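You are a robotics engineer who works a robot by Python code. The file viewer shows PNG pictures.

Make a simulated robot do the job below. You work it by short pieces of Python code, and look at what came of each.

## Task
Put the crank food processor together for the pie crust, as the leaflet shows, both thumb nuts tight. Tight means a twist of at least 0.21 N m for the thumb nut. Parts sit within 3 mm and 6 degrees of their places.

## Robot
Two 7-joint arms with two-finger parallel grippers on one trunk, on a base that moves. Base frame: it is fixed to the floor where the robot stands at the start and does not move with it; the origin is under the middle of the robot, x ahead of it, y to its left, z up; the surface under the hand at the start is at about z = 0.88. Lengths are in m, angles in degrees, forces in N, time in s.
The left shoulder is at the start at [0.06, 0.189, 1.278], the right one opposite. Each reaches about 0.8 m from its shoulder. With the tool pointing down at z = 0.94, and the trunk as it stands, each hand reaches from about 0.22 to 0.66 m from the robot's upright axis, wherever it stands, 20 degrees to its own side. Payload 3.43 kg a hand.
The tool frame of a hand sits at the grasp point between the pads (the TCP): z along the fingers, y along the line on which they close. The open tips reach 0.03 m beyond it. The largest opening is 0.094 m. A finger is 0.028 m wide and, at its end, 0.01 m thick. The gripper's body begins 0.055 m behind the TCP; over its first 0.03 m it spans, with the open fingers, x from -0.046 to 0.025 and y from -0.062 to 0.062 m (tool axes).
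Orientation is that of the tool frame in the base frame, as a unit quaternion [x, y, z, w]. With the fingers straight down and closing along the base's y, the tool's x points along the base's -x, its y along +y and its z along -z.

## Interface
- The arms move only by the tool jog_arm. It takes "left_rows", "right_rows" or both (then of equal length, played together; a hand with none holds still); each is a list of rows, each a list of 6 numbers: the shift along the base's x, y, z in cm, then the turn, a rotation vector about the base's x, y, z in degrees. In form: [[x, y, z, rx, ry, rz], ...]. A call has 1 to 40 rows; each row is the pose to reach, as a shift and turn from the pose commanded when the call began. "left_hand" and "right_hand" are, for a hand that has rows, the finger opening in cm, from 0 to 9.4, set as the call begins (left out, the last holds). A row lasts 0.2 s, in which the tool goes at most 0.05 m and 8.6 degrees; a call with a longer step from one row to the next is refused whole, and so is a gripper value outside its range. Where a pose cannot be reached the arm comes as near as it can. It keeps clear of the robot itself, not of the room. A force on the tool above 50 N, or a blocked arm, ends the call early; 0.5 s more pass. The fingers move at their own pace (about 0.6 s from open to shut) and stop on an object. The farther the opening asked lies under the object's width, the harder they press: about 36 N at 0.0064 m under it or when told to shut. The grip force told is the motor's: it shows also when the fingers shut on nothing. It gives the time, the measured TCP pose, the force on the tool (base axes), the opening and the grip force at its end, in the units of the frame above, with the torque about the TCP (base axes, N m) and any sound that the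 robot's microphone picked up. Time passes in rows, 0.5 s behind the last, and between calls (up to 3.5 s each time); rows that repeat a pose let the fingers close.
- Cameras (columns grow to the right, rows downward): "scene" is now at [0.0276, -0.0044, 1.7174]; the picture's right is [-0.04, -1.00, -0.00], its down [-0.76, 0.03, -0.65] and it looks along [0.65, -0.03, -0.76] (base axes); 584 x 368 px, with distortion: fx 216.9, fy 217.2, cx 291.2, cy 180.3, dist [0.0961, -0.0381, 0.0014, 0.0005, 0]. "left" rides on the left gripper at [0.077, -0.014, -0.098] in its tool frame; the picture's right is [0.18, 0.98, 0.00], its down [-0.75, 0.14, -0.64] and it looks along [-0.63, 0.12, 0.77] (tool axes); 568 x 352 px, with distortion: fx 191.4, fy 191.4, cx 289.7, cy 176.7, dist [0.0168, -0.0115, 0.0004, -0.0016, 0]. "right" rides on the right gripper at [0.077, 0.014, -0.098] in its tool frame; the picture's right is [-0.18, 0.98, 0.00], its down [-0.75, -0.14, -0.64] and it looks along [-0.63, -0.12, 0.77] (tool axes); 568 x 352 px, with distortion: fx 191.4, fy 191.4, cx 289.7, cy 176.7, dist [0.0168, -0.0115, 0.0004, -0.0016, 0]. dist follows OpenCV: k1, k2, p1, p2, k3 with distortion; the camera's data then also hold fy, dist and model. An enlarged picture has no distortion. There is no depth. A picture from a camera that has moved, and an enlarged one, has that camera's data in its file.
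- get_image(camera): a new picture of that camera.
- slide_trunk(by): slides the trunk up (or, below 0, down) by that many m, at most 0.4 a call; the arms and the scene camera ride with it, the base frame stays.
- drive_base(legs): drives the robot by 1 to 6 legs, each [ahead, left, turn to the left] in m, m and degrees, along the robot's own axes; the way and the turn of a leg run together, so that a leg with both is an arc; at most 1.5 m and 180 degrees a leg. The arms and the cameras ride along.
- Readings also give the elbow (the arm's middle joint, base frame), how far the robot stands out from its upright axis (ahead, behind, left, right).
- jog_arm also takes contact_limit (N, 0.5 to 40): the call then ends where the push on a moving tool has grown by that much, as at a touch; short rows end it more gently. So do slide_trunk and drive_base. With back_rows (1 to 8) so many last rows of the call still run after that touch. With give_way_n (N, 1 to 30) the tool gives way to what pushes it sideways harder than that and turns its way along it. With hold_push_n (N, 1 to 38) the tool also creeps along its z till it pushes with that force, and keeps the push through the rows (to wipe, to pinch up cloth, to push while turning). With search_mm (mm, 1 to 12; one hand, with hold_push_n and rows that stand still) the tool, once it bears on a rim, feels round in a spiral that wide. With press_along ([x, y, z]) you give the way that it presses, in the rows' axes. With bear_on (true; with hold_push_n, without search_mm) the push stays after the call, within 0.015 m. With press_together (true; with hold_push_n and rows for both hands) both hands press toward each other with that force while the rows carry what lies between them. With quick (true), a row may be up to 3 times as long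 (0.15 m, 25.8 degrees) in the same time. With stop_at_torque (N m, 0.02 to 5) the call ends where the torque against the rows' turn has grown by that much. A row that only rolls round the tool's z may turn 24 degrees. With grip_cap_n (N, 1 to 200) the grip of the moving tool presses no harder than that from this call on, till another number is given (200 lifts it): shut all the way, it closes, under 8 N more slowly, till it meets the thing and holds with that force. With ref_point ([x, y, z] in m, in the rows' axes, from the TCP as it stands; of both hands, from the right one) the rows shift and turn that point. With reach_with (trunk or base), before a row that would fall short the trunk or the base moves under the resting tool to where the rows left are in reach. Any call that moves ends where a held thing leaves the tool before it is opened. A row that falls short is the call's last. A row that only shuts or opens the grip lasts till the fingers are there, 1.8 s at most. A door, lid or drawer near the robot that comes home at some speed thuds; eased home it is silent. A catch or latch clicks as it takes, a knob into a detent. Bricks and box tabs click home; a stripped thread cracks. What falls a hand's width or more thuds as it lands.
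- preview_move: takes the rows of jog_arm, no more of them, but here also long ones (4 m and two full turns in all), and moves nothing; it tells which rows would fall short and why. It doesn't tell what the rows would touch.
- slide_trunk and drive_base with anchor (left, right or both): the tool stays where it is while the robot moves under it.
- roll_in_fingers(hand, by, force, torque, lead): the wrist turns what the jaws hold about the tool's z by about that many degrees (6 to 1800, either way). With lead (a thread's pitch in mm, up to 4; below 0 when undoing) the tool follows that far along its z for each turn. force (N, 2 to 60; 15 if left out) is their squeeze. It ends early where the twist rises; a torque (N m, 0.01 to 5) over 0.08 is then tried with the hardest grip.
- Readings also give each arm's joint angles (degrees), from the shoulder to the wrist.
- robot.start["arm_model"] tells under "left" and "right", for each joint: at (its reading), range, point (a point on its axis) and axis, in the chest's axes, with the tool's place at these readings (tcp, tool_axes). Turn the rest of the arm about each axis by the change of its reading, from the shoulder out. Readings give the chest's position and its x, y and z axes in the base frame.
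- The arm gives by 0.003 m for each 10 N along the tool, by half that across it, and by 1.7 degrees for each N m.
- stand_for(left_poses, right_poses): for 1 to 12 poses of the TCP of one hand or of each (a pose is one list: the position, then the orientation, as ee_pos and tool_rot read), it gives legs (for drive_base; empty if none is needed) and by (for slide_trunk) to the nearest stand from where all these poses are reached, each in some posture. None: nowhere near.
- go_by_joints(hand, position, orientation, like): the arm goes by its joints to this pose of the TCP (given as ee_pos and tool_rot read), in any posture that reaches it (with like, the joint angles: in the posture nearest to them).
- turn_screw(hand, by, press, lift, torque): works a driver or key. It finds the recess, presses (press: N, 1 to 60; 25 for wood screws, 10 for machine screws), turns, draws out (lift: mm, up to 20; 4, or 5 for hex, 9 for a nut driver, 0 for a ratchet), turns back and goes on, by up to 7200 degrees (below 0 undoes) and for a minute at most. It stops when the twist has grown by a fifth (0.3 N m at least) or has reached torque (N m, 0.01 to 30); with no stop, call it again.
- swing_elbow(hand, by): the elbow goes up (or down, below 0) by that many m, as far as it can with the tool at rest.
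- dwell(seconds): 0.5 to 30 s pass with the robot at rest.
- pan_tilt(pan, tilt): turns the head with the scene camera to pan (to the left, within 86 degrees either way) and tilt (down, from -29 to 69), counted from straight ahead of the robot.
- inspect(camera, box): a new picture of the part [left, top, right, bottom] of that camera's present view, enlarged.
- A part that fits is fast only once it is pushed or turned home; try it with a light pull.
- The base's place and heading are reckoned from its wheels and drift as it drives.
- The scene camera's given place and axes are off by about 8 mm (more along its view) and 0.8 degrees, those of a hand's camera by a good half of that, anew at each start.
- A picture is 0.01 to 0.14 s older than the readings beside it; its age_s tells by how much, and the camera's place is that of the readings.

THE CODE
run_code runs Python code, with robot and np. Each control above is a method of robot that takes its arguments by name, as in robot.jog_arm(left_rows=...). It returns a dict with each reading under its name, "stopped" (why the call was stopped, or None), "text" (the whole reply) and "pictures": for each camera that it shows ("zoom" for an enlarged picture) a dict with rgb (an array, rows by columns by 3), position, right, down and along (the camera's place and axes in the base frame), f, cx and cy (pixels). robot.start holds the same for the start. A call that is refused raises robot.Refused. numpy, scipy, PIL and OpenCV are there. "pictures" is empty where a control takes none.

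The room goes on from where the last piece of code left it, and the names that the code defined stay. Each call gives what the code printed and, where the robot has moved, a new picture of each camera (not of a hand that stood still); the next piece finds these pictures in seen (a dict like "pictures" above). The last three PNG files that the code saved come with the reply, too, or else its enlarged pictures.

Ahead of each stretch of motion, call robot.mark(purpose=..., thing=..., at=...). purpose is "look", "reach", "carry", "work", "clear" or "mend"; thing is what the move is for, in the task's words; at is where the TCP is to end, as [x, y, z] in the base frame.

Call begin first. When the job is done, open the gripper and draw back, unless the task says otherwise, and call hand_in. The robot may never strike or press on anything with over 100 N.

Request:
begin()

```text
The code runs in /workdir/runs/start0.
clock: 0.0
left_ee_pos: [0.4152, 0.2223, 1.1446]
left_tool_rot: [0.0, 1.0, 0.0, 0.0]
left_ft_force: [-0.3, 0.3, -0.2]
left_wrist_torque: [0.03, 0.02, 0.0]
left_width: 0.0938
left_gripper_force: 0.1
left_joint angles: [5.5, 16.8, 16.9, 108.6, 0.0, 37.6, -5.5]
left_elbow: [0.2211, 0.2028, 1.545]
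right_ee_pos: [0.3224, -0.4338, 1.1752]
right_tool_rot: [-0.001, 1.0, 0.0, -0.001]
right_ft_force: [-0.5, -0.1, -0.3]
right_wrist_torque: [0.01, 0.01, 0.0]
right_width: 0.094
right_gripper_force: 0.0
right_joint angles: [43.0, 19.7, 4.2, 113.8, 0.0, 42.2, -43.0]
right_elbow: [0.1695, -0.2905, 1.5584]
trunk travel left (down, up): [-0.85, 0.14]
robot x, y, heading: [0.0027, -0.0016, -0.1]
stands out: [0.462, 0.23, 0.284, 0.495]
chest position: [0.002, -0.0011, 1.2776]
chest axes: [[1.0, 0.0, -0.0012], [0.0, 1.0, 0.0006], [0.0012, -0.0006, 1.0]]
head pan, tilt: [-2.3, 49.7]
at 0 s; pictures: scene, right, left
```

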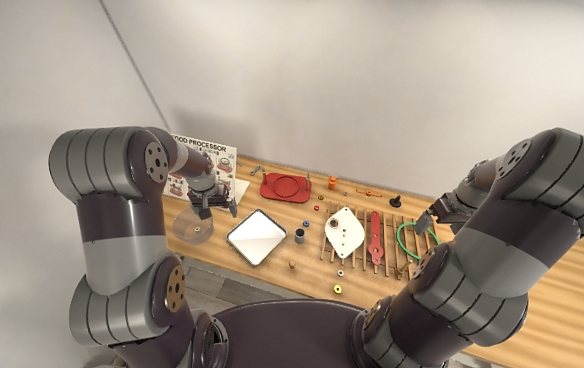

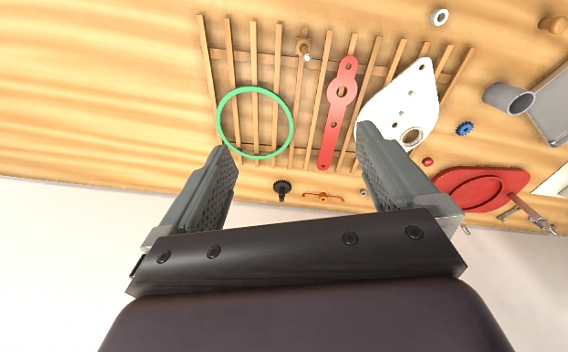

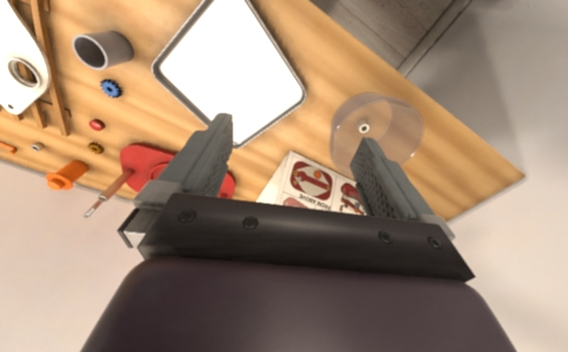

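```python
import numpy as np, cv2
from PIL import Image
print(robot.start.keys())
print(robot.start['text'] if 'text' in robot.start else '')
for k,v in robot.start['pictures'].items():
    print(k,{a:(b if a!='rgb' else b.shape) for a,b in v.items()})
r=robot.inspect(camera='scene',box=[160,120,260,220])
Image.fromarray(r['pictures']['zoom']['rgb']).save('a.png')
print({a:(b if a!='rgb' else b.shape) for a,b in r['pictures']['zoom'].items()})
r=robot.inspect(camera='scene',box=[240,150,340,250])
Image.fromarray(r['pictures']['zoom']['rgb']).save('b.png')
r=robot.inspect(camera='scene',box=[310,165,450,305])
Image.fromarray(r['pictures']['zoom']['rgb']).save('c.png')
```

```text
dict_keys(['stopped', 'text', 'clock', 'left_ee_pos', 'left_tool_rot', 'left_ft_force', 'left_wrist_torque', 'left_width', 'left_gripper_force', 'left_joint angles', 'left_elbow', 'right_ee_pos', 'right_tool_rot', 'right_ft_force', 'right_wrist_torque', 'right_width', 'right_gripper_force', 'right_joint angles', 'right_elbow', 'trunk travel left (down, up)', 'robot x, y, heading', 'stands out', 'chest position', 'chest axes', 'head pan, tilt', 'pictures', 'arm_model'])
clock: 0.0
left_ee_pos: [0.4152, 0.2223, 1.1446]
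left_tool_rot: [0.0, 1.0, 0.0, 0.0]
left_ft_force: [-0.3, 0.3, -0.2]
left_wrist_torque: [0.03, 0.02, 0.0]
left_width: 0.0938
left_gripper_force: 0.1
left_joint angles: [5.5, 16.8, 16.9, 108.6, 0.0, 37.6, -5.5]
left_elbow: [0.2211, 0.2028, 1.545]
right_ee_pos: [0.3224, -0.4338, 1.1752]
right_tool_rot: [-0.001, 1.0, 0.0, -0.001]
right_ft_force: [-0.5, -0.1, -0.3]
right_wrist_torque: [0.01, 0.01, 0.0]
right_width: 0.094
right_gripper_force: 0.0
right_joint angles: [43.0, 19.7, 4.2, 113.8, 0.0, 42.2, -43.0]
right_elbow: [0.1695, -0.2905, 1.5584]
trunk travel left (down, up): [-0.85, 0.14]
robot x, y, heading: [0.0027, -0.0016, -0.1]
stands out: [0.462, 0.23, 0.284, 0.495]
chest position: [0.002, -0.0011, 1.2776]
chest axes: [[1.0, 0.0, -0.0012], [0.0, 1.0, 0.0006], [0.0012, -0.0006, 1.0]]
head pan, tilt: [-2.3, 49.7]
scene {'position': array([ 0.0276, -0.0044,  1.7174]), 'right': array([-4.090e-02, -9.992e-01, -5.000e-04]), 'down': array([-0.7627,  0.0315, -0.646 ]), 'along': array([ 0.6455, -0.026 , -0.7633]), 'f': 216.9, 'cx': 291.2, 'cy': 180.3, 'fy': 217.2, 'dist': array([ 0.0961, -0.0381,  0.0014,  0.0005,  0.    ]), 'model': 'radial', 'age_s': 0.107, 'rgb': (368, 584, 3)}
right {'position': array([ 0.2465, -0.4181,  1.2725]), 'right': array([0.185 , 0.9827, 0.0011]), 'down': array([ 0.7543, -0.1427,  0.6409]), 'along': array([ 0.63  , -0.1177, -0.7676]), 'f': 191.4, 'cx': 289.7, 'cy': 176.7, 'fy': 191.4, 'dist': array([ 0.0168, -0.0115,  0.0004, -0.0016,  0.    ]), 'model': 'radial', 'age_s': 0.09, 'rgb': (352, 568, 3)}
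left {'position': array([0.3381, 0.2088, 1.2402]), 'right': array([-0.1839,  0.9829,  0.0012]), 'down': array([0.7543, 0.1403, 0.6413]), 'along': array([ 0.6302,  0.1188, -0.7673]), 'f': 191.4, 'cx': 289.7, 'cy': 176.7, 'fy': 191.4, 'dist': array([ 0.0168, -0.0115,  0.0004, -0.0016,  0.    ]), 'model': 'radial', 'age_s': 0.117, 'rgb': (352, 568, 3)}
{'position': array([ 0.0276, -0.0044,  1.7174]), 'right': array([-4.090e-02, -9.992e-01, -5.000e-04]), 'down': array([-0.7627,  0.0315, -0.646 ]), 'along': array([ 0.6455, -0.026 , -0.7633]), 'f': 813.6, 'cx': 589.4, 'cy': 224.2, 'age_s': 0.107, 'rgb': (372, 584, 3)}
at 0 s; pictures: a.png, b.png, c.png
```

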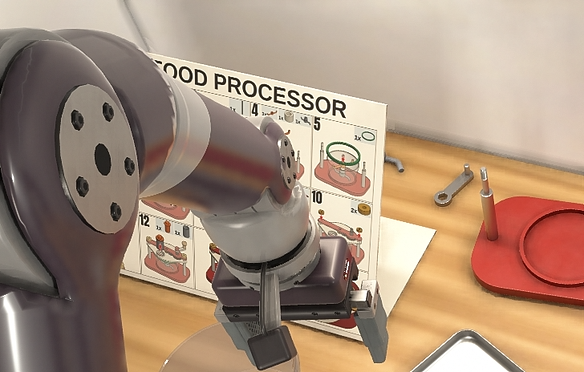

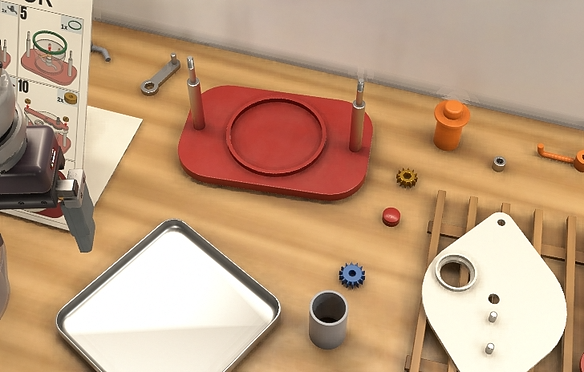

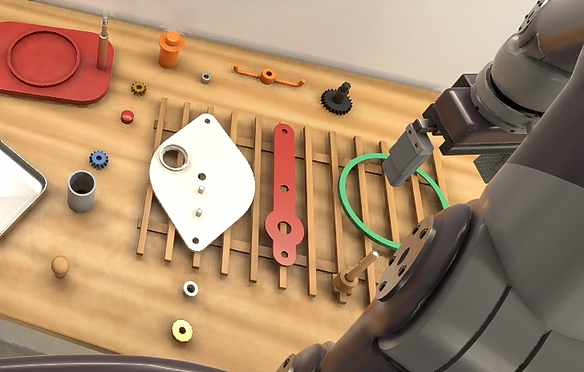

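```python
def save(img,name): Image.fromarray(img).save(name)
def zoom(cam,box,name=None):
    r=robot.inspect(camera=cam,box=[int(b) for b in box]); p=r['pictures']['zoom']
    if name: save(p['rgb'],name)
    return p
zoom('left',[240,80,440,220],'a.png')
zoom('left',[0,10,220,230],'b.png')
zoom('right',[190,0,480,220],'c.png')
print(robot.start['arm_model'])
```

```text
{'left': {'at': [5.53, 16.83, 16.93, 108.58, 0.0, 37.64, -5.53], 'range': [[-129.0, 129.0], [-18.0, 155.0], [-26.0, 95.0], [2.0, 147.0], [-164.0, 164.0], [-115.0, 55.0], [-172.0, 172.0]], 'point': [[0.0585, 0.1895, -0.0996], [0.0584, 0.1896, 0.0004], [0.104, 0.1941, 0.1524], [0.2203, 0.2054, 0.2652], [0.3004, 0.2131, 0.218], [0.4124, 0.2239, 0.0725], [0.4125, 0.2238, 0.0025]], 'axis': [[-0.0012, 0.0006, 1.0], [-0.0963, 0.9954, -0.0007], [-0.0963, 0.9954, -0.0007], [-0.0963, 0.9954, -0.0007], [-0.6092, -0.0584, 0.7909], [-0.0963, 0.9954, -0.0007], [-0.0016, 0.0005, 1.0]], 'slides': [False, False, False, False, False, False, False], 'tcp': [0.4127, 0.2238, -0.1325], 'tool_axes': [[-1.0, 0.0, -0.0016], [0.0, 1.0, -0.0005], [0.0016, -0.0005, -1.0]]}, 'right': {'at': [43.0, 19.7, 4.22, 113.85, 0.01, 42.22, -43.01], 'range': [[-129.0, 129.0], [-18.0, 155.0], [-26.0, 95.0], [2.0, 147.0], [-164.0, 164.0], [-115.0, 55.0], [-172.0, 172.0]], 'point': [[0.0585, -0.1881, -0.0994], [0.0584, -0.1881, 0.0006], [0.0974, -0.2245, 0.1501], [0.1675, -0.29, 0.2813], [0.2288, -0.3472, 0.2406], [0.3194, -0.4316, 0.1046], [0.3195, -0.4316, 0.0346]], 'axis': [[0.0012, -0.0006, -1.0], [0.682, 0.7313, 0.0004], [0.682, 0.7313, 0.0004], [0.682, 0.7313, 0.0004], [0.4924, -0.4588, -0.7396], [0.6821, 0.7312, 0.0005], [0.0014, -0.0006, -1.0]], 'slides': [False, False, False, False, False, False, False], 'tcp': [0.3197, -0.4317, -0.1004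], 'tool_axes': [[-1.0, 0.0001, -0.0014], [0.0001, 1.0, -0.0006], [0.0014, -0.0006, -1.0]]}}
at 0 s; pictures: a.png, b.png, c.png
```

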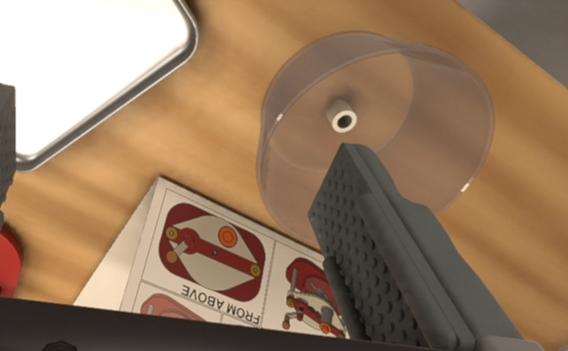

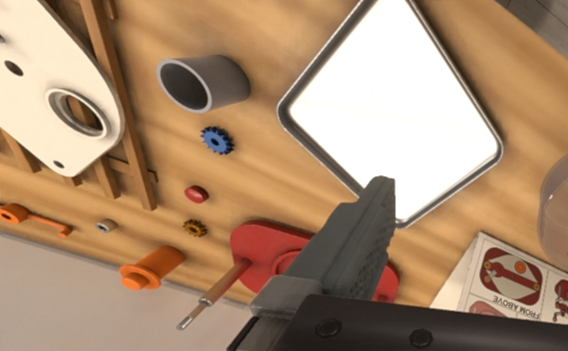

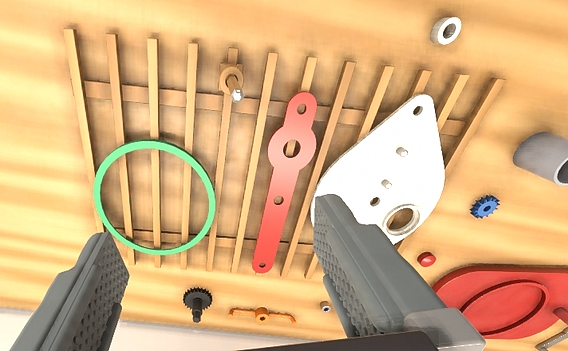

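```python
from scipy.spatial.transform import Rotation as Rot, Slerp
np.set_printoptions(precision=4,suppress=True)
S=dict(robot.start)
def smooth(n):
    t=np.arange(1,n+1)/n
    return t*t*(3-2*t)
rows=[[ -6*s,23*s,0,0,0,0] for s in smooth(8)]
print(robot.preview_move(left_rows=rows)['text'])
robot.mark(purpose='look',thing='leaflet',at=[0.355,0.452,1.145])
S=robot.jog_arm(left_rows=rows)
print(S['text'])
zoom('scene',[145,125,245,205],'a.png')
```

```text
every row is in reach
clock: 2.6
left_ee_pos: [0.3536, 0.4536, 1.1442]
left_tool_rot: [0.0, 1.0, 0.0, -0.001]
left_ft_force: [-0.5, -0.2, 0.0]
left_wrist_torque: [0.0, 0.02, -0.02]
left_width: 0.0938
left_gripper_force: 0.1
left_joint angles: [42.0, 22.8, 15.3, 99.8, -0.1, 42.1, -42.0]
left_elbow: [0.1967, 0.3109, 1.5276]
right_ee_pos: [0.3222, -0.4324, 1.1762]
right_tool_rot: [-0.001, 1.0, 0.0, -0.001]
right_ft_force: [0.1, -0.3, 0.8]
right_wrist_torque: [0.03, -0.01, -0.01]
right_width: 0.094
right_gripper_force: 0.1
right_joint angles: [42.9, 19.8, 4.2, 113.8, 0.0, 42.3, -42.9]
right_elbow: [0.1687, -0.2907, 1.563]
left joints allow a turn about the tool's z of: [130.0, -210.0]
trunk travel left (down, up): [-0.85, 0.14]
robot x, y, heading: [0.0027, -0.0016, -0.1]
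stands out: [0.409, 0.23, 0.515, 0.494]
chest position: [0.0013, 0.0001, 1.2789]
chest axes: [[1.0, 0.0, -0.0011], [0.0, 1.0, -0.0001], [0.0011, 0.0001, 1.0]]
head pan, tilt: [-2.3, 49.7]
at 3 s; pictures: scene, left, a.png
```

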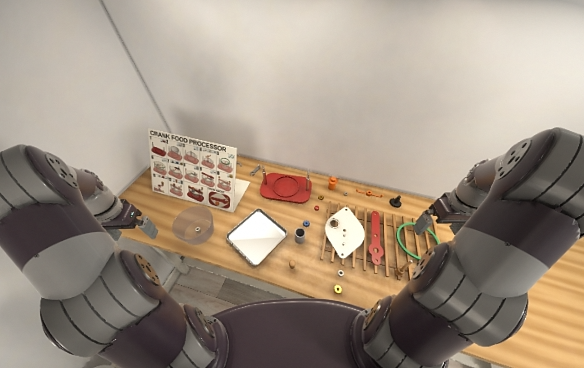

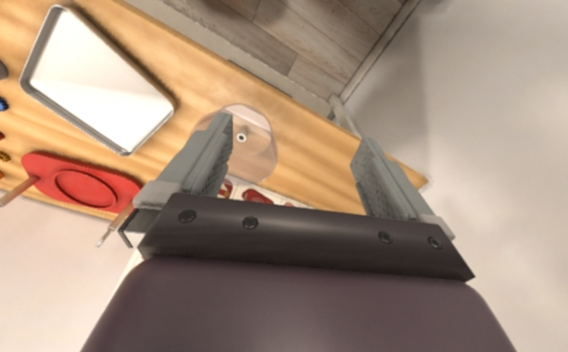

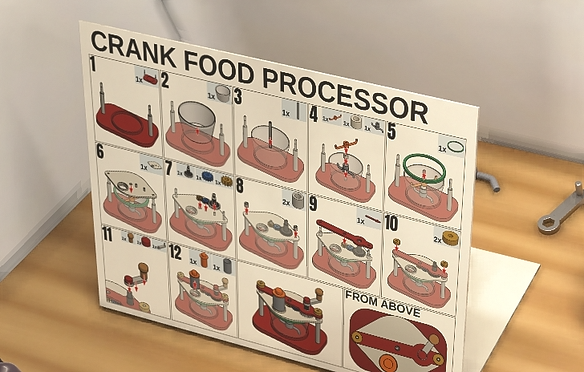

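```python
def up(img,k): return cv2.resize(img,None,fx=k,fy=k,interpolation=cv2.INTER_CUBIC)
for nm,box in [('a.png',[148,135,198,167]),('b.png',[192,140,242,172]),('c.png',[148,158,198,198])]:
    p=zoom('scene',box)
    print(p['f'],p['rgb'].shape)
    save(up(p['rgb'],2),nm)
```

```text
2564.5 (372, 584, 3)
2538.4 (372, 584, 3)
2051.7 (372, 584, 3)
at 3 s; pictures: a.png, b.png, c.png
```

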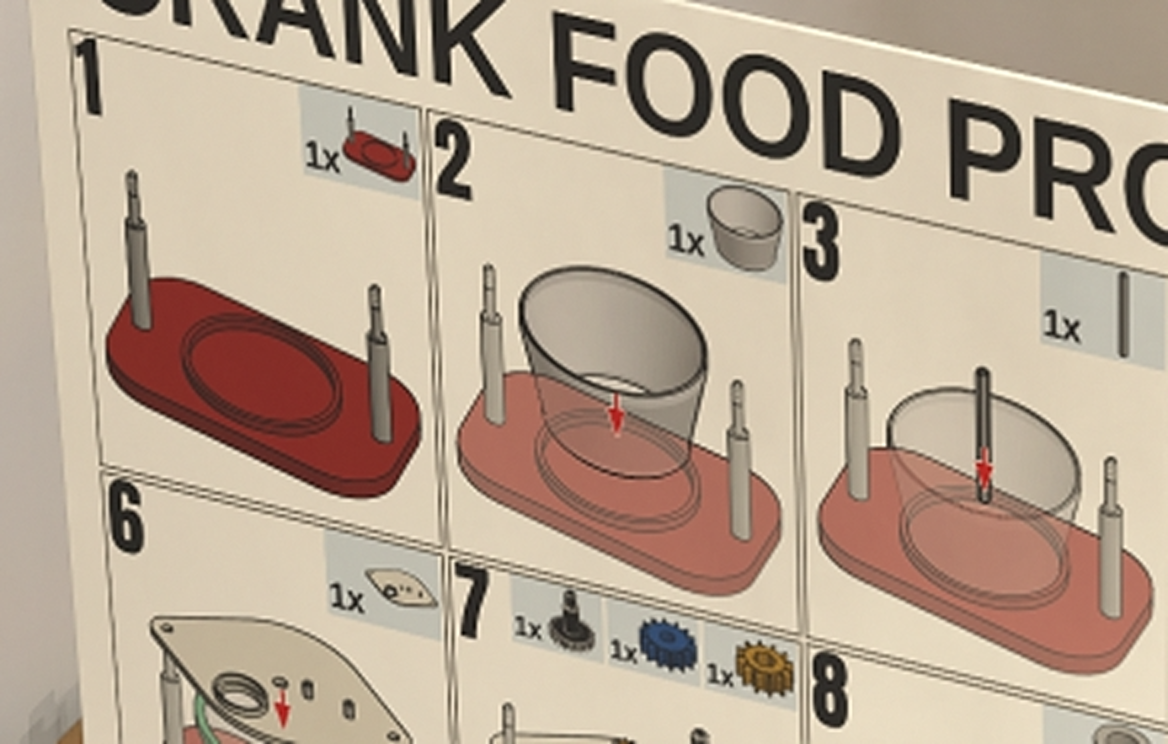

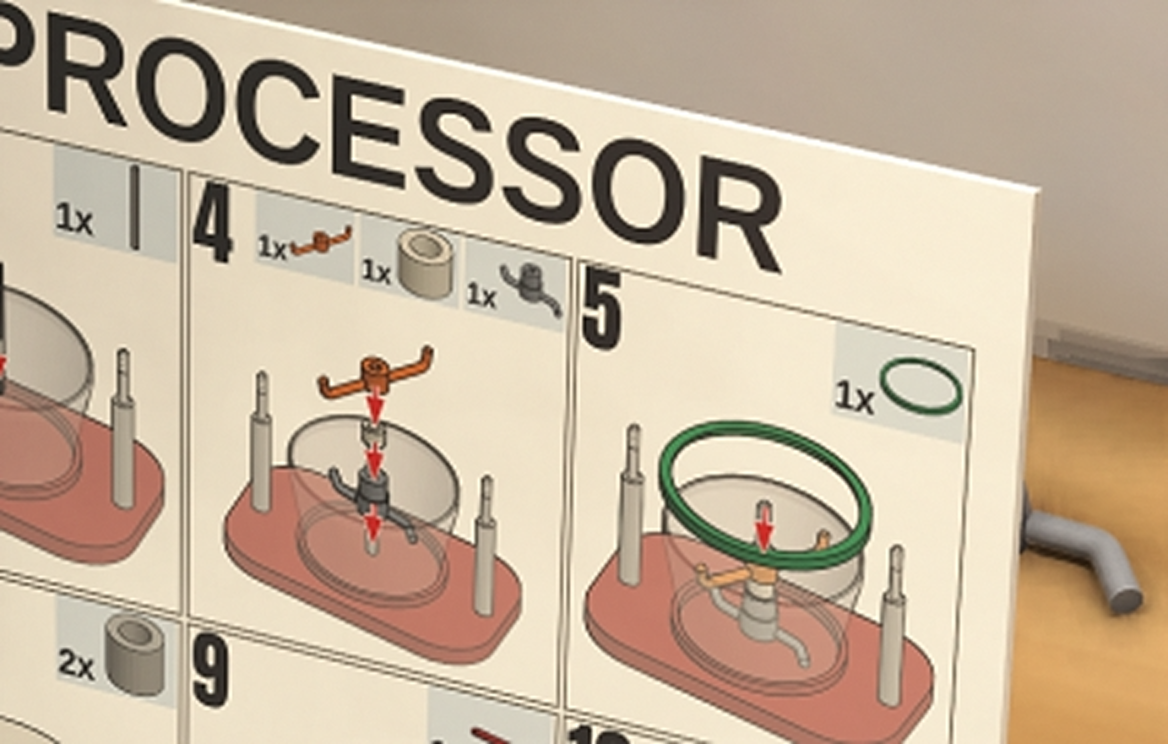

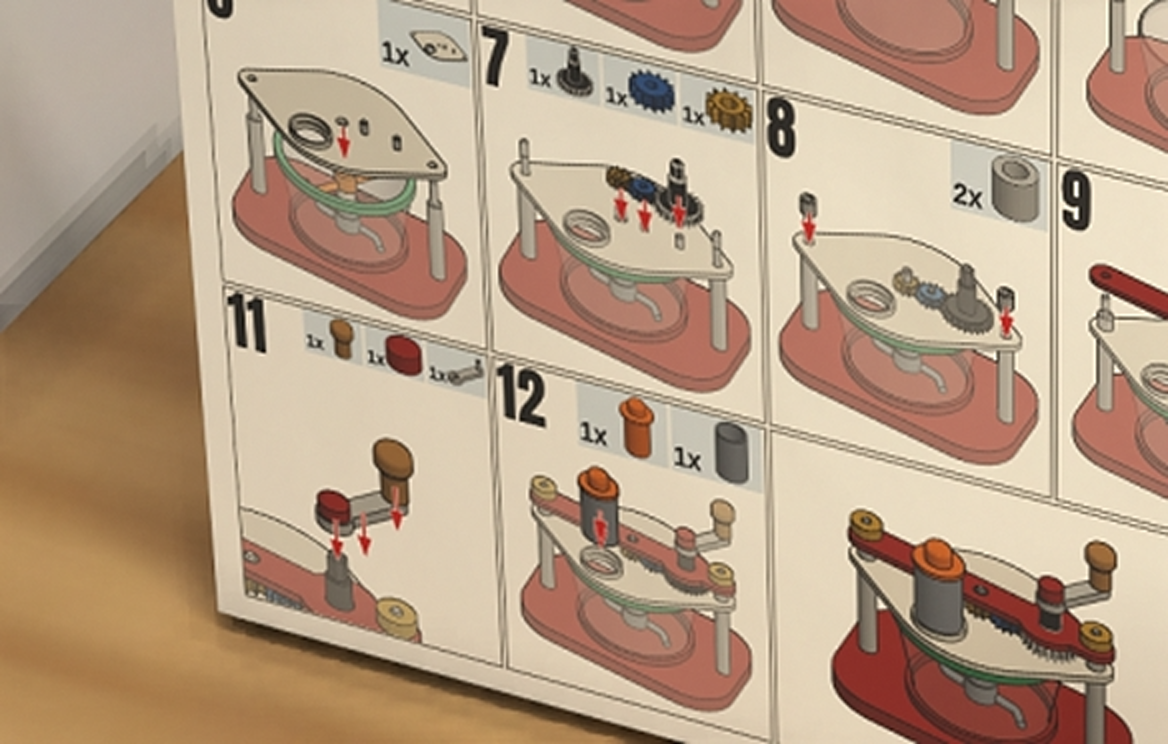

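```python
for nm,box in [('a.png',[190,162,240,194]),('b.png',[186,182,240,214]),('c.png',[228,152,278,184])]:
    p=zoom('scene',box)
    save(up(p['rgb'],2),nm)
```

```text
at 3 s; pictures: a.png, b.png, c.png
```

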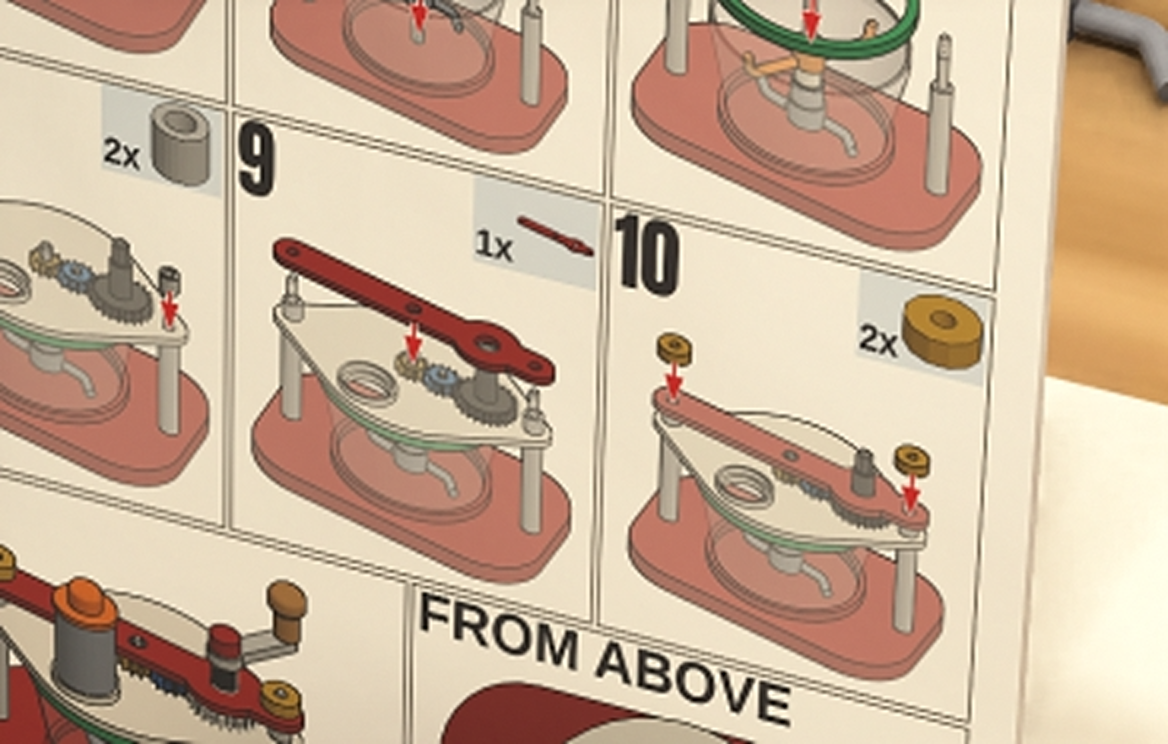

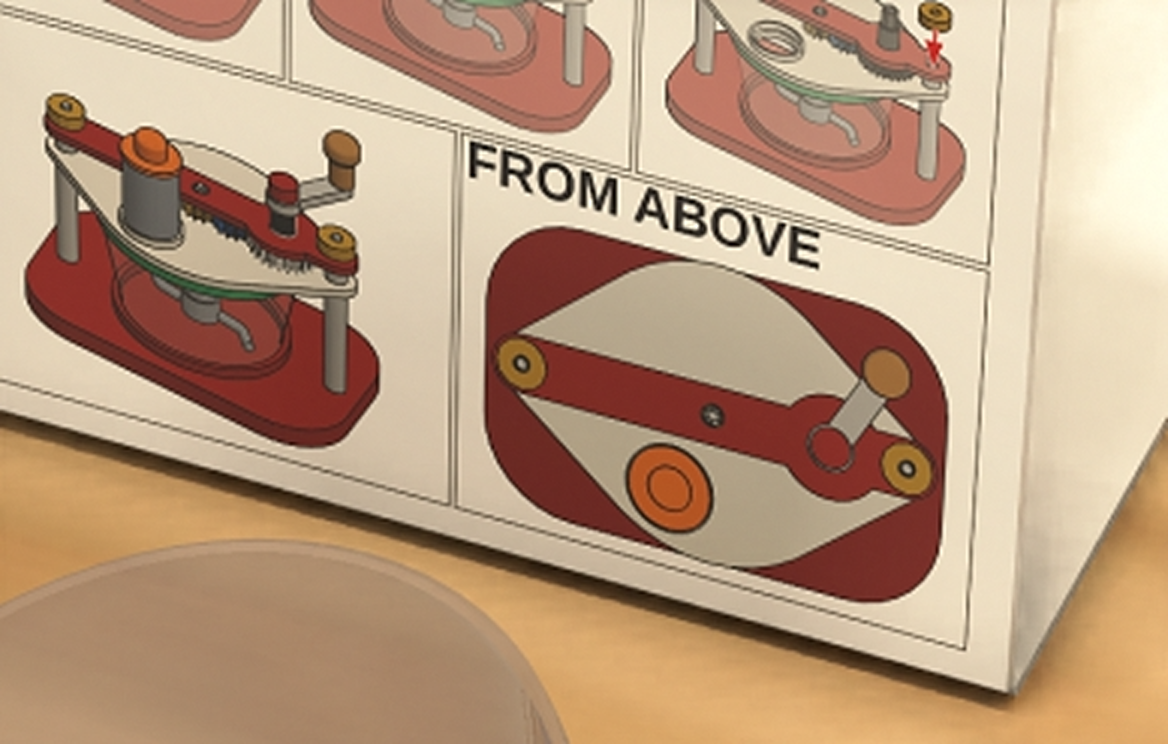

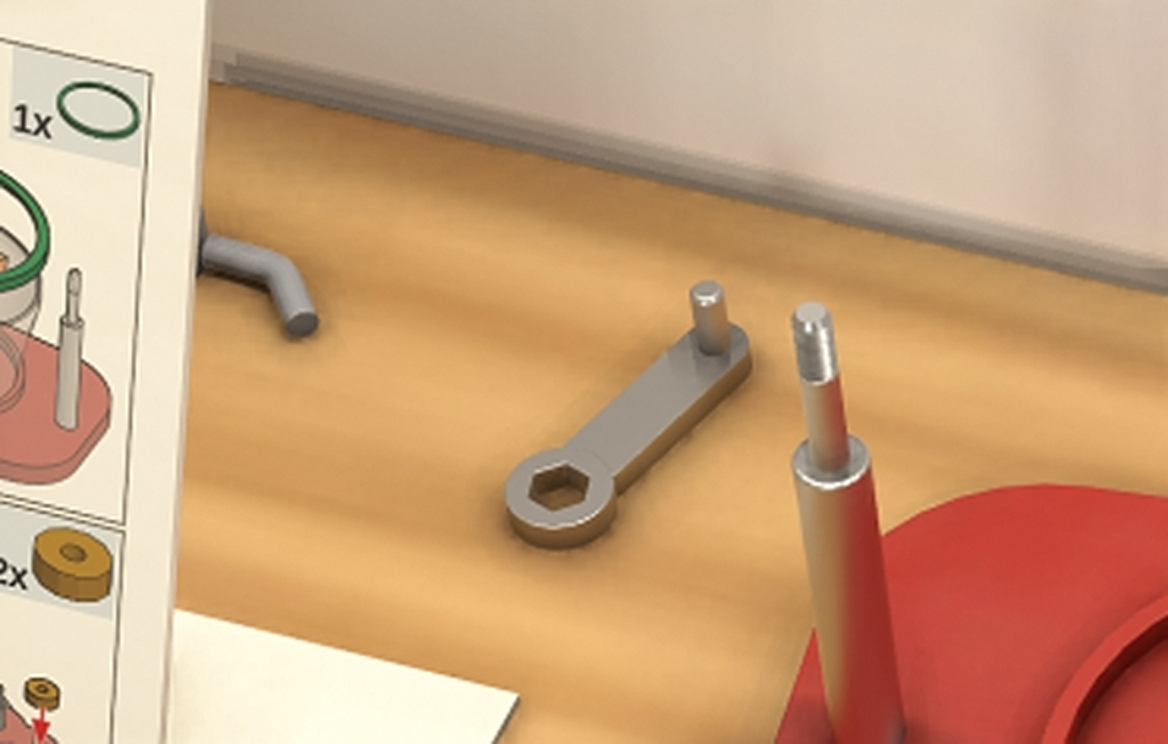

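```python
for nm,box in [('a.png',[255,160,345,218]),('b.png',[325,175,415,233]),('c.png',[280,240,370,298])]:
    p=zoom('scene',box)
    save(up(p['rgb'],2),nm)
```

```text
at 3 s; pictures: a.png, b.png, c.png
```

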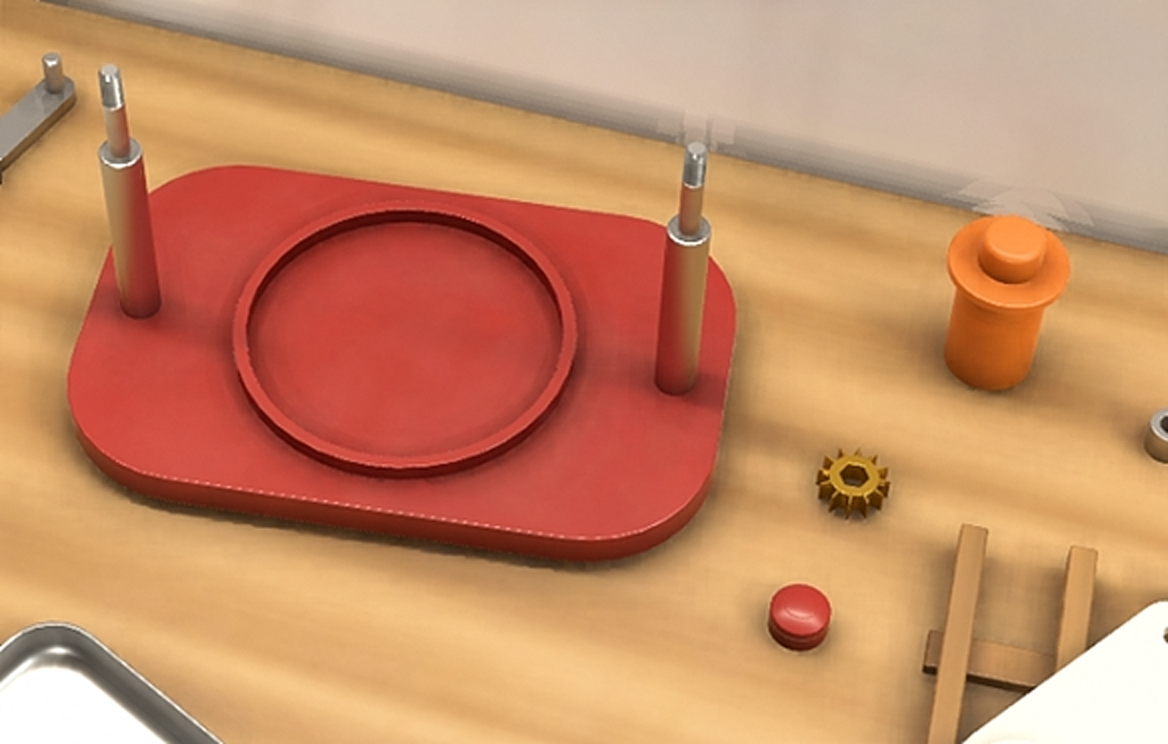

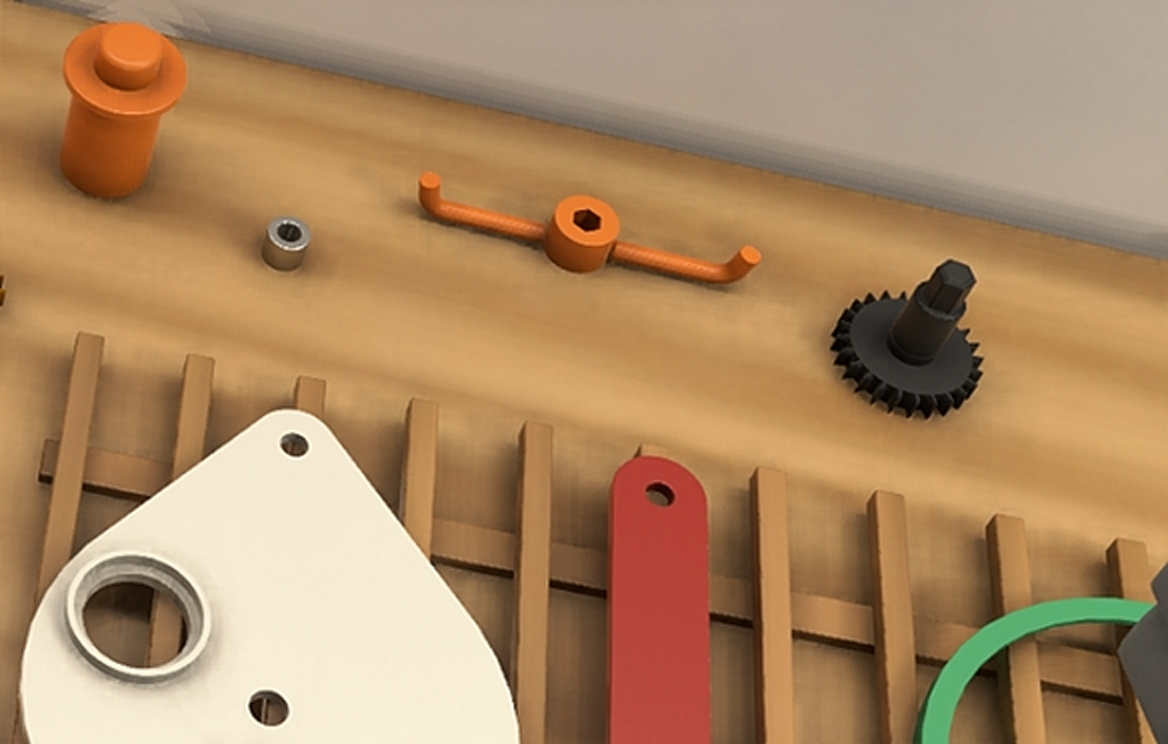

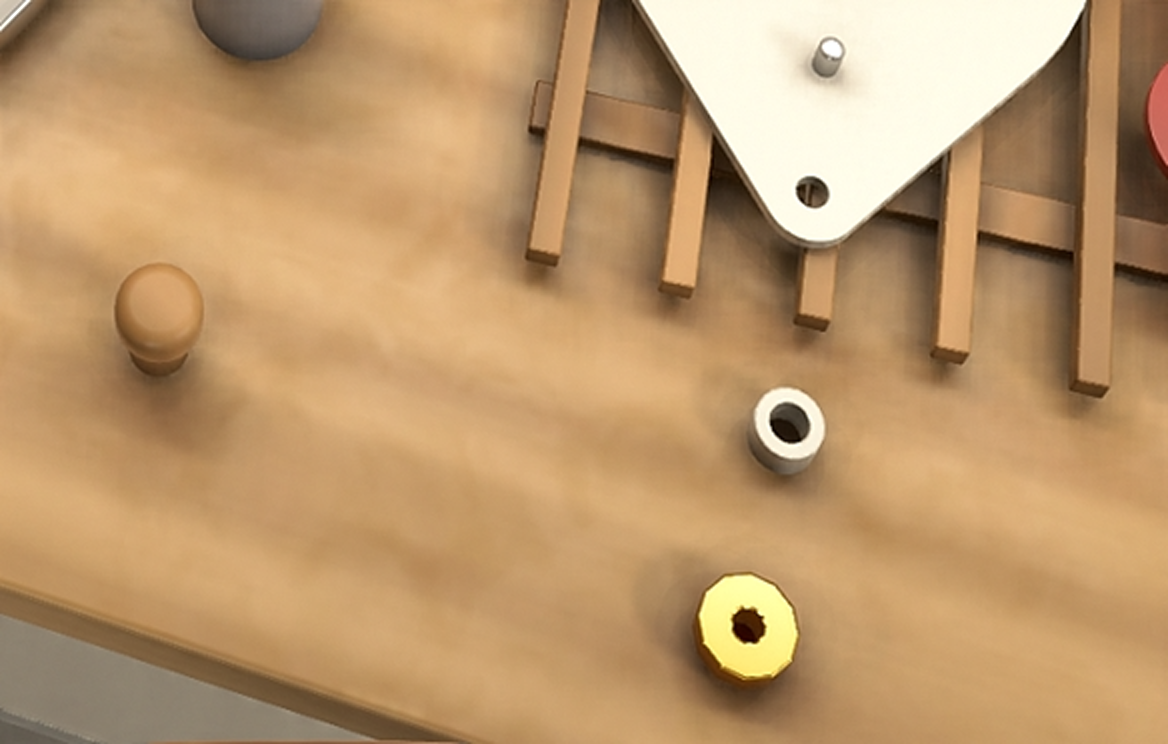

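```python
for nm,box in [('a.png',[360,215,460,290]),('b.png',[130,185,230,255]),('c.png',[290,200,390,270])]:
    p=zoom('scene',box)
    save(up(p['rgb'],2),nm)
```

```text
at 3 s; pictures: a.png, b.png, c.png
```

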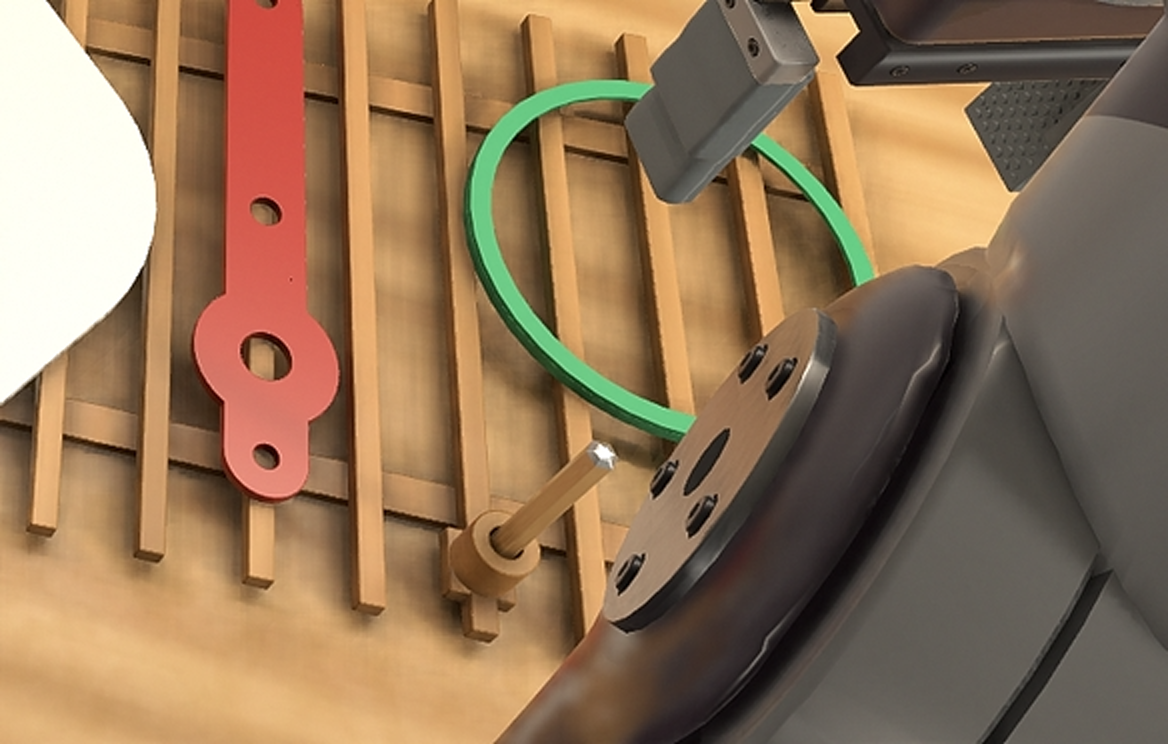

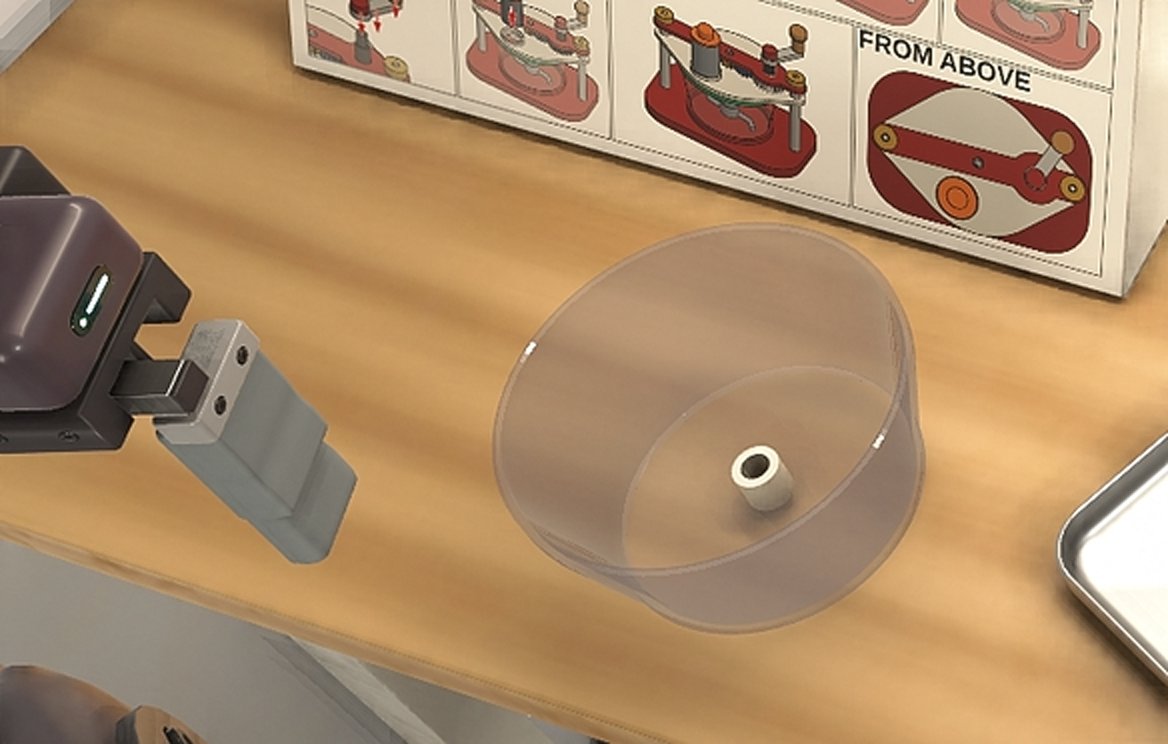

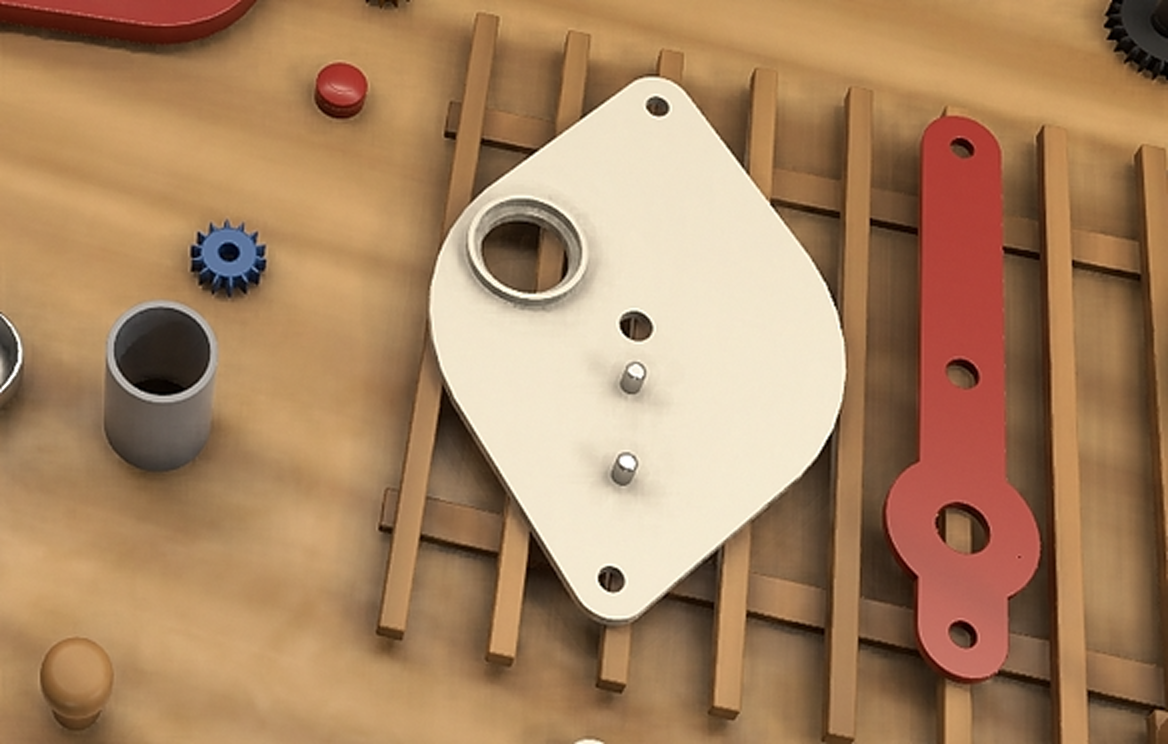

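```python
p=zoom('right',[0,0,284,200]); save(up(p['rgb'],2),'a.png')
p=zoom('right',[440,110,568,250]); save(up(p['rgb'],2),'b.png')
p=zoom('scene',[430,230,584,368]); save(up(p['rgb'],2),'c.png')
```

```text
at 3 s; pictures: a.png, b.png, c.png
```

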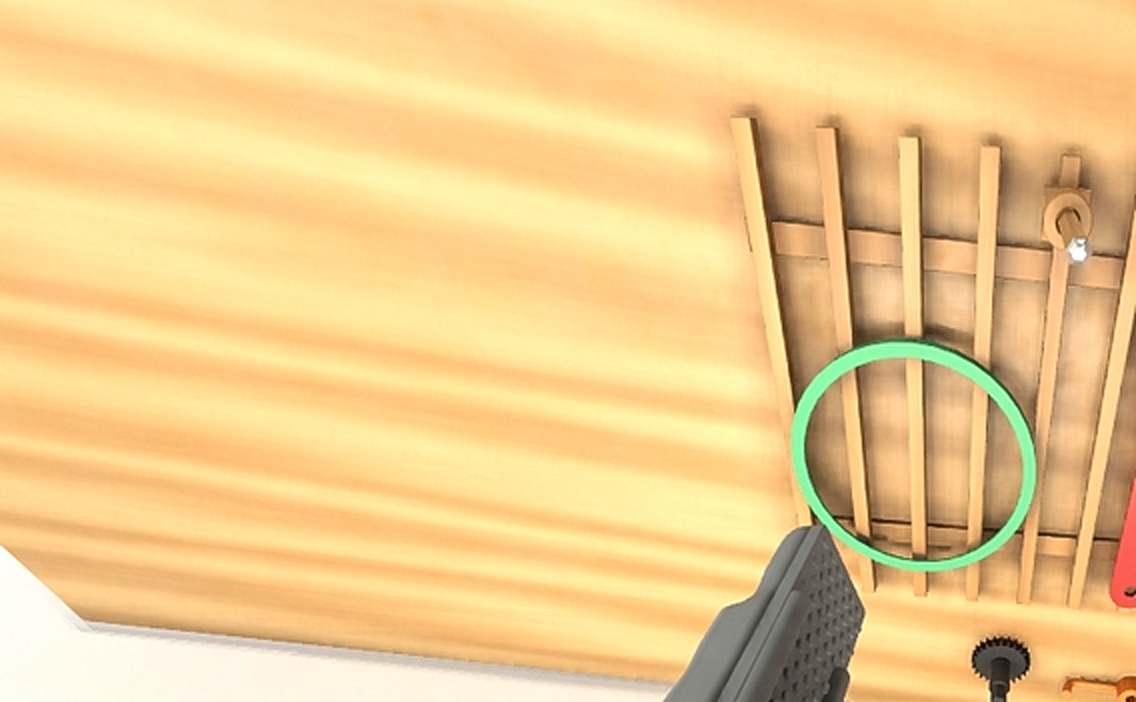

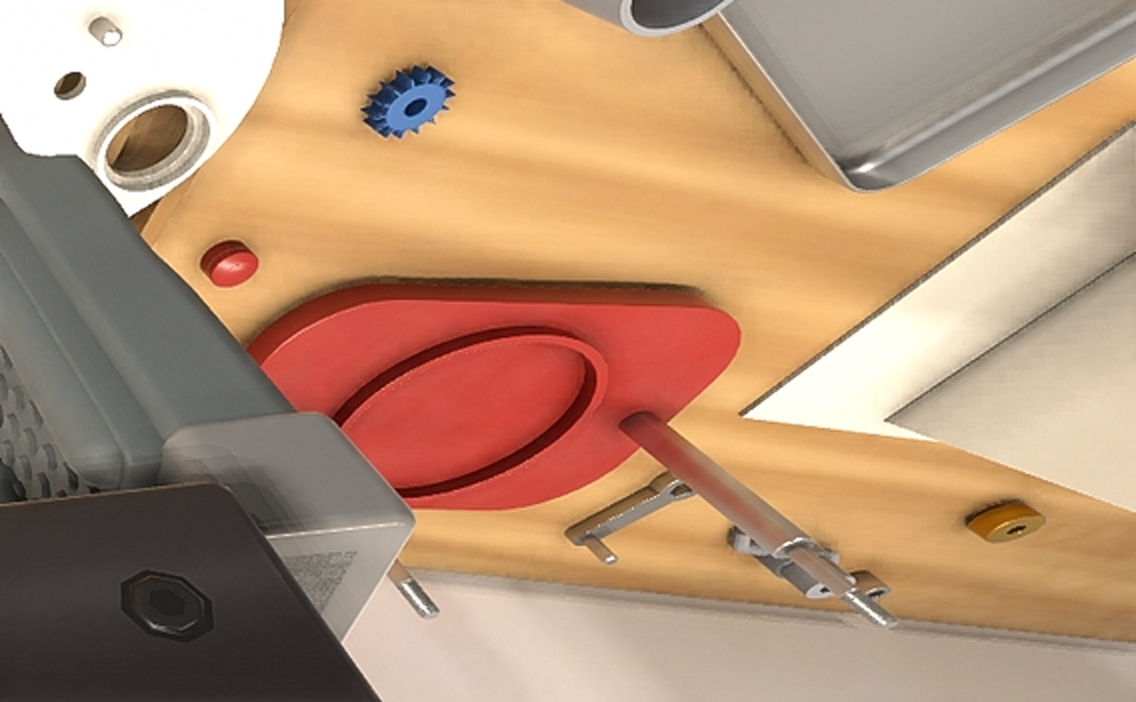

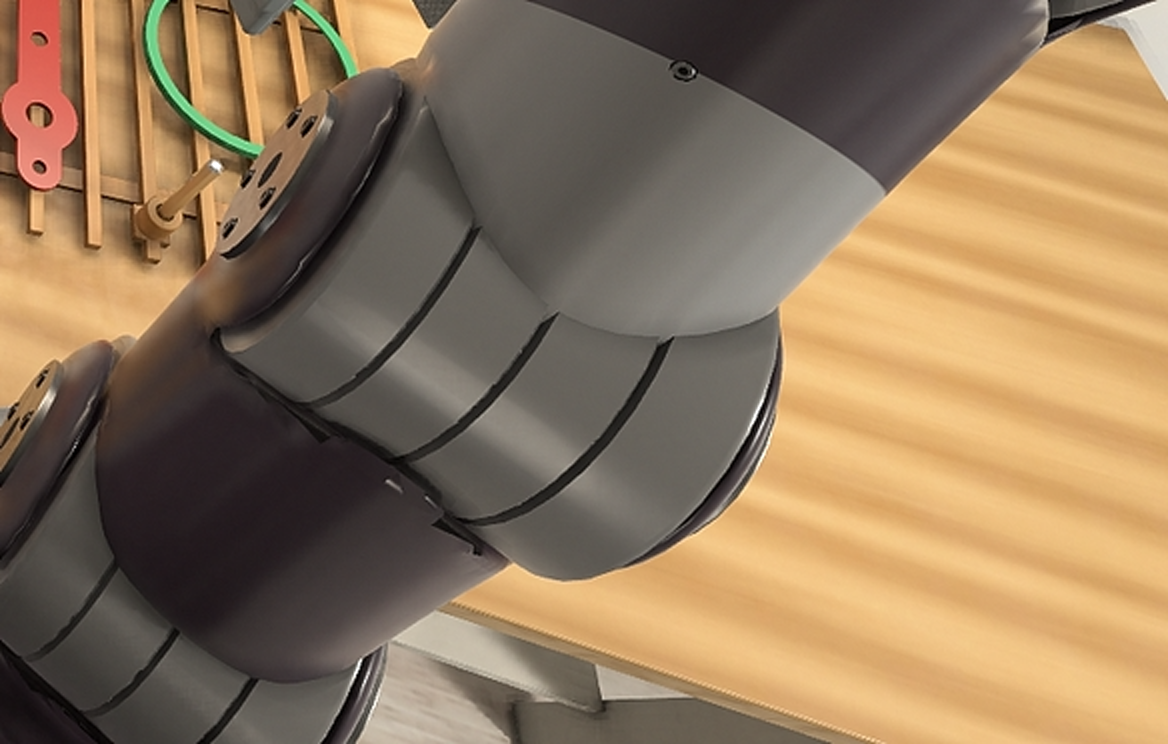

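```python
import time
def ray(p,u,v):
    if 'dist' in p and p.get('dist') is not None:
        K=np.array([[p['f'],0,p['cx']],[0,p.get('fy',p['f']),p['cy']],[0,0,1.]])
        x,y=cv2.undistortPoints(np.array([[[u,v]]],float),K,np.array(p['dist']))[0,0]
    else:
        x=(u-p['cx'])/p['f']; y=(v-p['cy'])/p['f']
    d=x*np.array(p['right'])+y*np.array(p['down'])+np.array(p['along'])
    return np.array(p['position']),d/np.linalg.norm(d)
def onz(p,u,v,z):
    o,d=ray(p,u,v); return o+d*(z-o[2])/d[2]
def proj(p,X):
    X=np.atleast_2d(X)-np.array(p['position'])
    c=np.stack([X@p['right'],X@p['down'],X@p['along']],1)
    if 'dist' in p and p.get('dist') is not None:
        K=np.array([[p['f'],0,p['cx']],[0,p.get('fy',p['f']),p['cy']],[0,0,1.]])
        return cv2.projectPoints(c,np.zeros(3),np.zeros(3),K,np.array(p['dist']))[0][:,0]
    return np.stack([p['f']*c[:,0]/c[:,2]+p['cx'],p['f']*c[:,1]/c[:,2]+p['cy']],1)
def tri(rays):
    A=np.zeros((3,3));b=np.zeros(3)
    for o,d in rays:
        M=np.eye(3)-np.outer(d,d);A+=M;b+=M@o
    X=np.linalg.solve(A,b)
    return X,[round(1000*np.linalg.norm(np.cross(X-o,d)),2) for o,d in rays]
sc=robot.get_image(camera='scene')['pictures']['scene']
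rc=robot.get_image(camera='right')['pictures']['right']
lc=robot.get_image(camera='left')['pictures']['left']
for nm,(u,v) in dict(base=(286,186),bowl=(198,229),lid=(344,232),bridge=(376,236),ring=(417,240),shaft=(399,274),cream=(341,273),nut1=(338,289),knob=(292,265),tube=(300,238),blue=(306,223),cap=(316,208),yellow=(320,197),pusher=(332,186),sp1=(346,194),wiper=(370,193),black=(395,202),crank=(253,173),hooktip=(241,166),leafL=(152,192),leafR=(234,212),leafB=(249,182),tblFL=(108,208),tblF=(350,303),tblB1=(240,156),tblB2=(430,198)).items():
    print(nm,onz(sc,u,v,0.88))
print('nut2',onz(rc,560,215,0.885))
```

```text
base [ 0.6998 -0.0052  0.88  ]
bowl [0.4856 0.368  0.88  ]
lid [ 0.4449 -0.2409  0.88  ]
bridge [ 0.424  -0.3668  0.88  ]
ring [ 0.4037 -0.5222  0.88  ]
shaft [ 0.2774 -0.4037  0.88  ]
cream [ 0.285  -0.1963  0.88  ]
nut1 [ 0.2333 -0.1753  0.88  ]
knob [ 0.3191 -0.0183  0.88  ]
tube [ 0.4246 -0.0558  0.88  ]
blue [ 0.492  -0.0864  0.88  ]
cap [ 0.5663 -0.1385  0.88  ]
yellow [ 0.6267 -0.1645  0.88  ]
pusher [ 0.6908 -0.2319  0.88  ]
sp1 [ 0.6397 -0.2902  0.88  ]
wiper [ 0.6416 -0.4042  0.88  ]
black [ 0.5869 -0.5018  0.88  ]
crank [0.7933 0.1638 0.88  ]
hooktip [0.8463 0.2309 0.88  ]
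leafL [0.6911 0.6243 0.88  ]
leafR [0.561  0.2306 0.88  ]
leafB [0.7332 0.1793 0.88  ]
tblFL [0.6107 0.7768 0.88  ]
tblF [ 0.1907 -0.2072  0.88  ]
tblB1 [0.9238 0.2445 0.88  ]
tblB2 [ 0.6041 -0.6652  0.88  ]
nut2 [0.8883 0.3621 0.885 ]
at 3 s; pictures: none, as the robot has not moved
```

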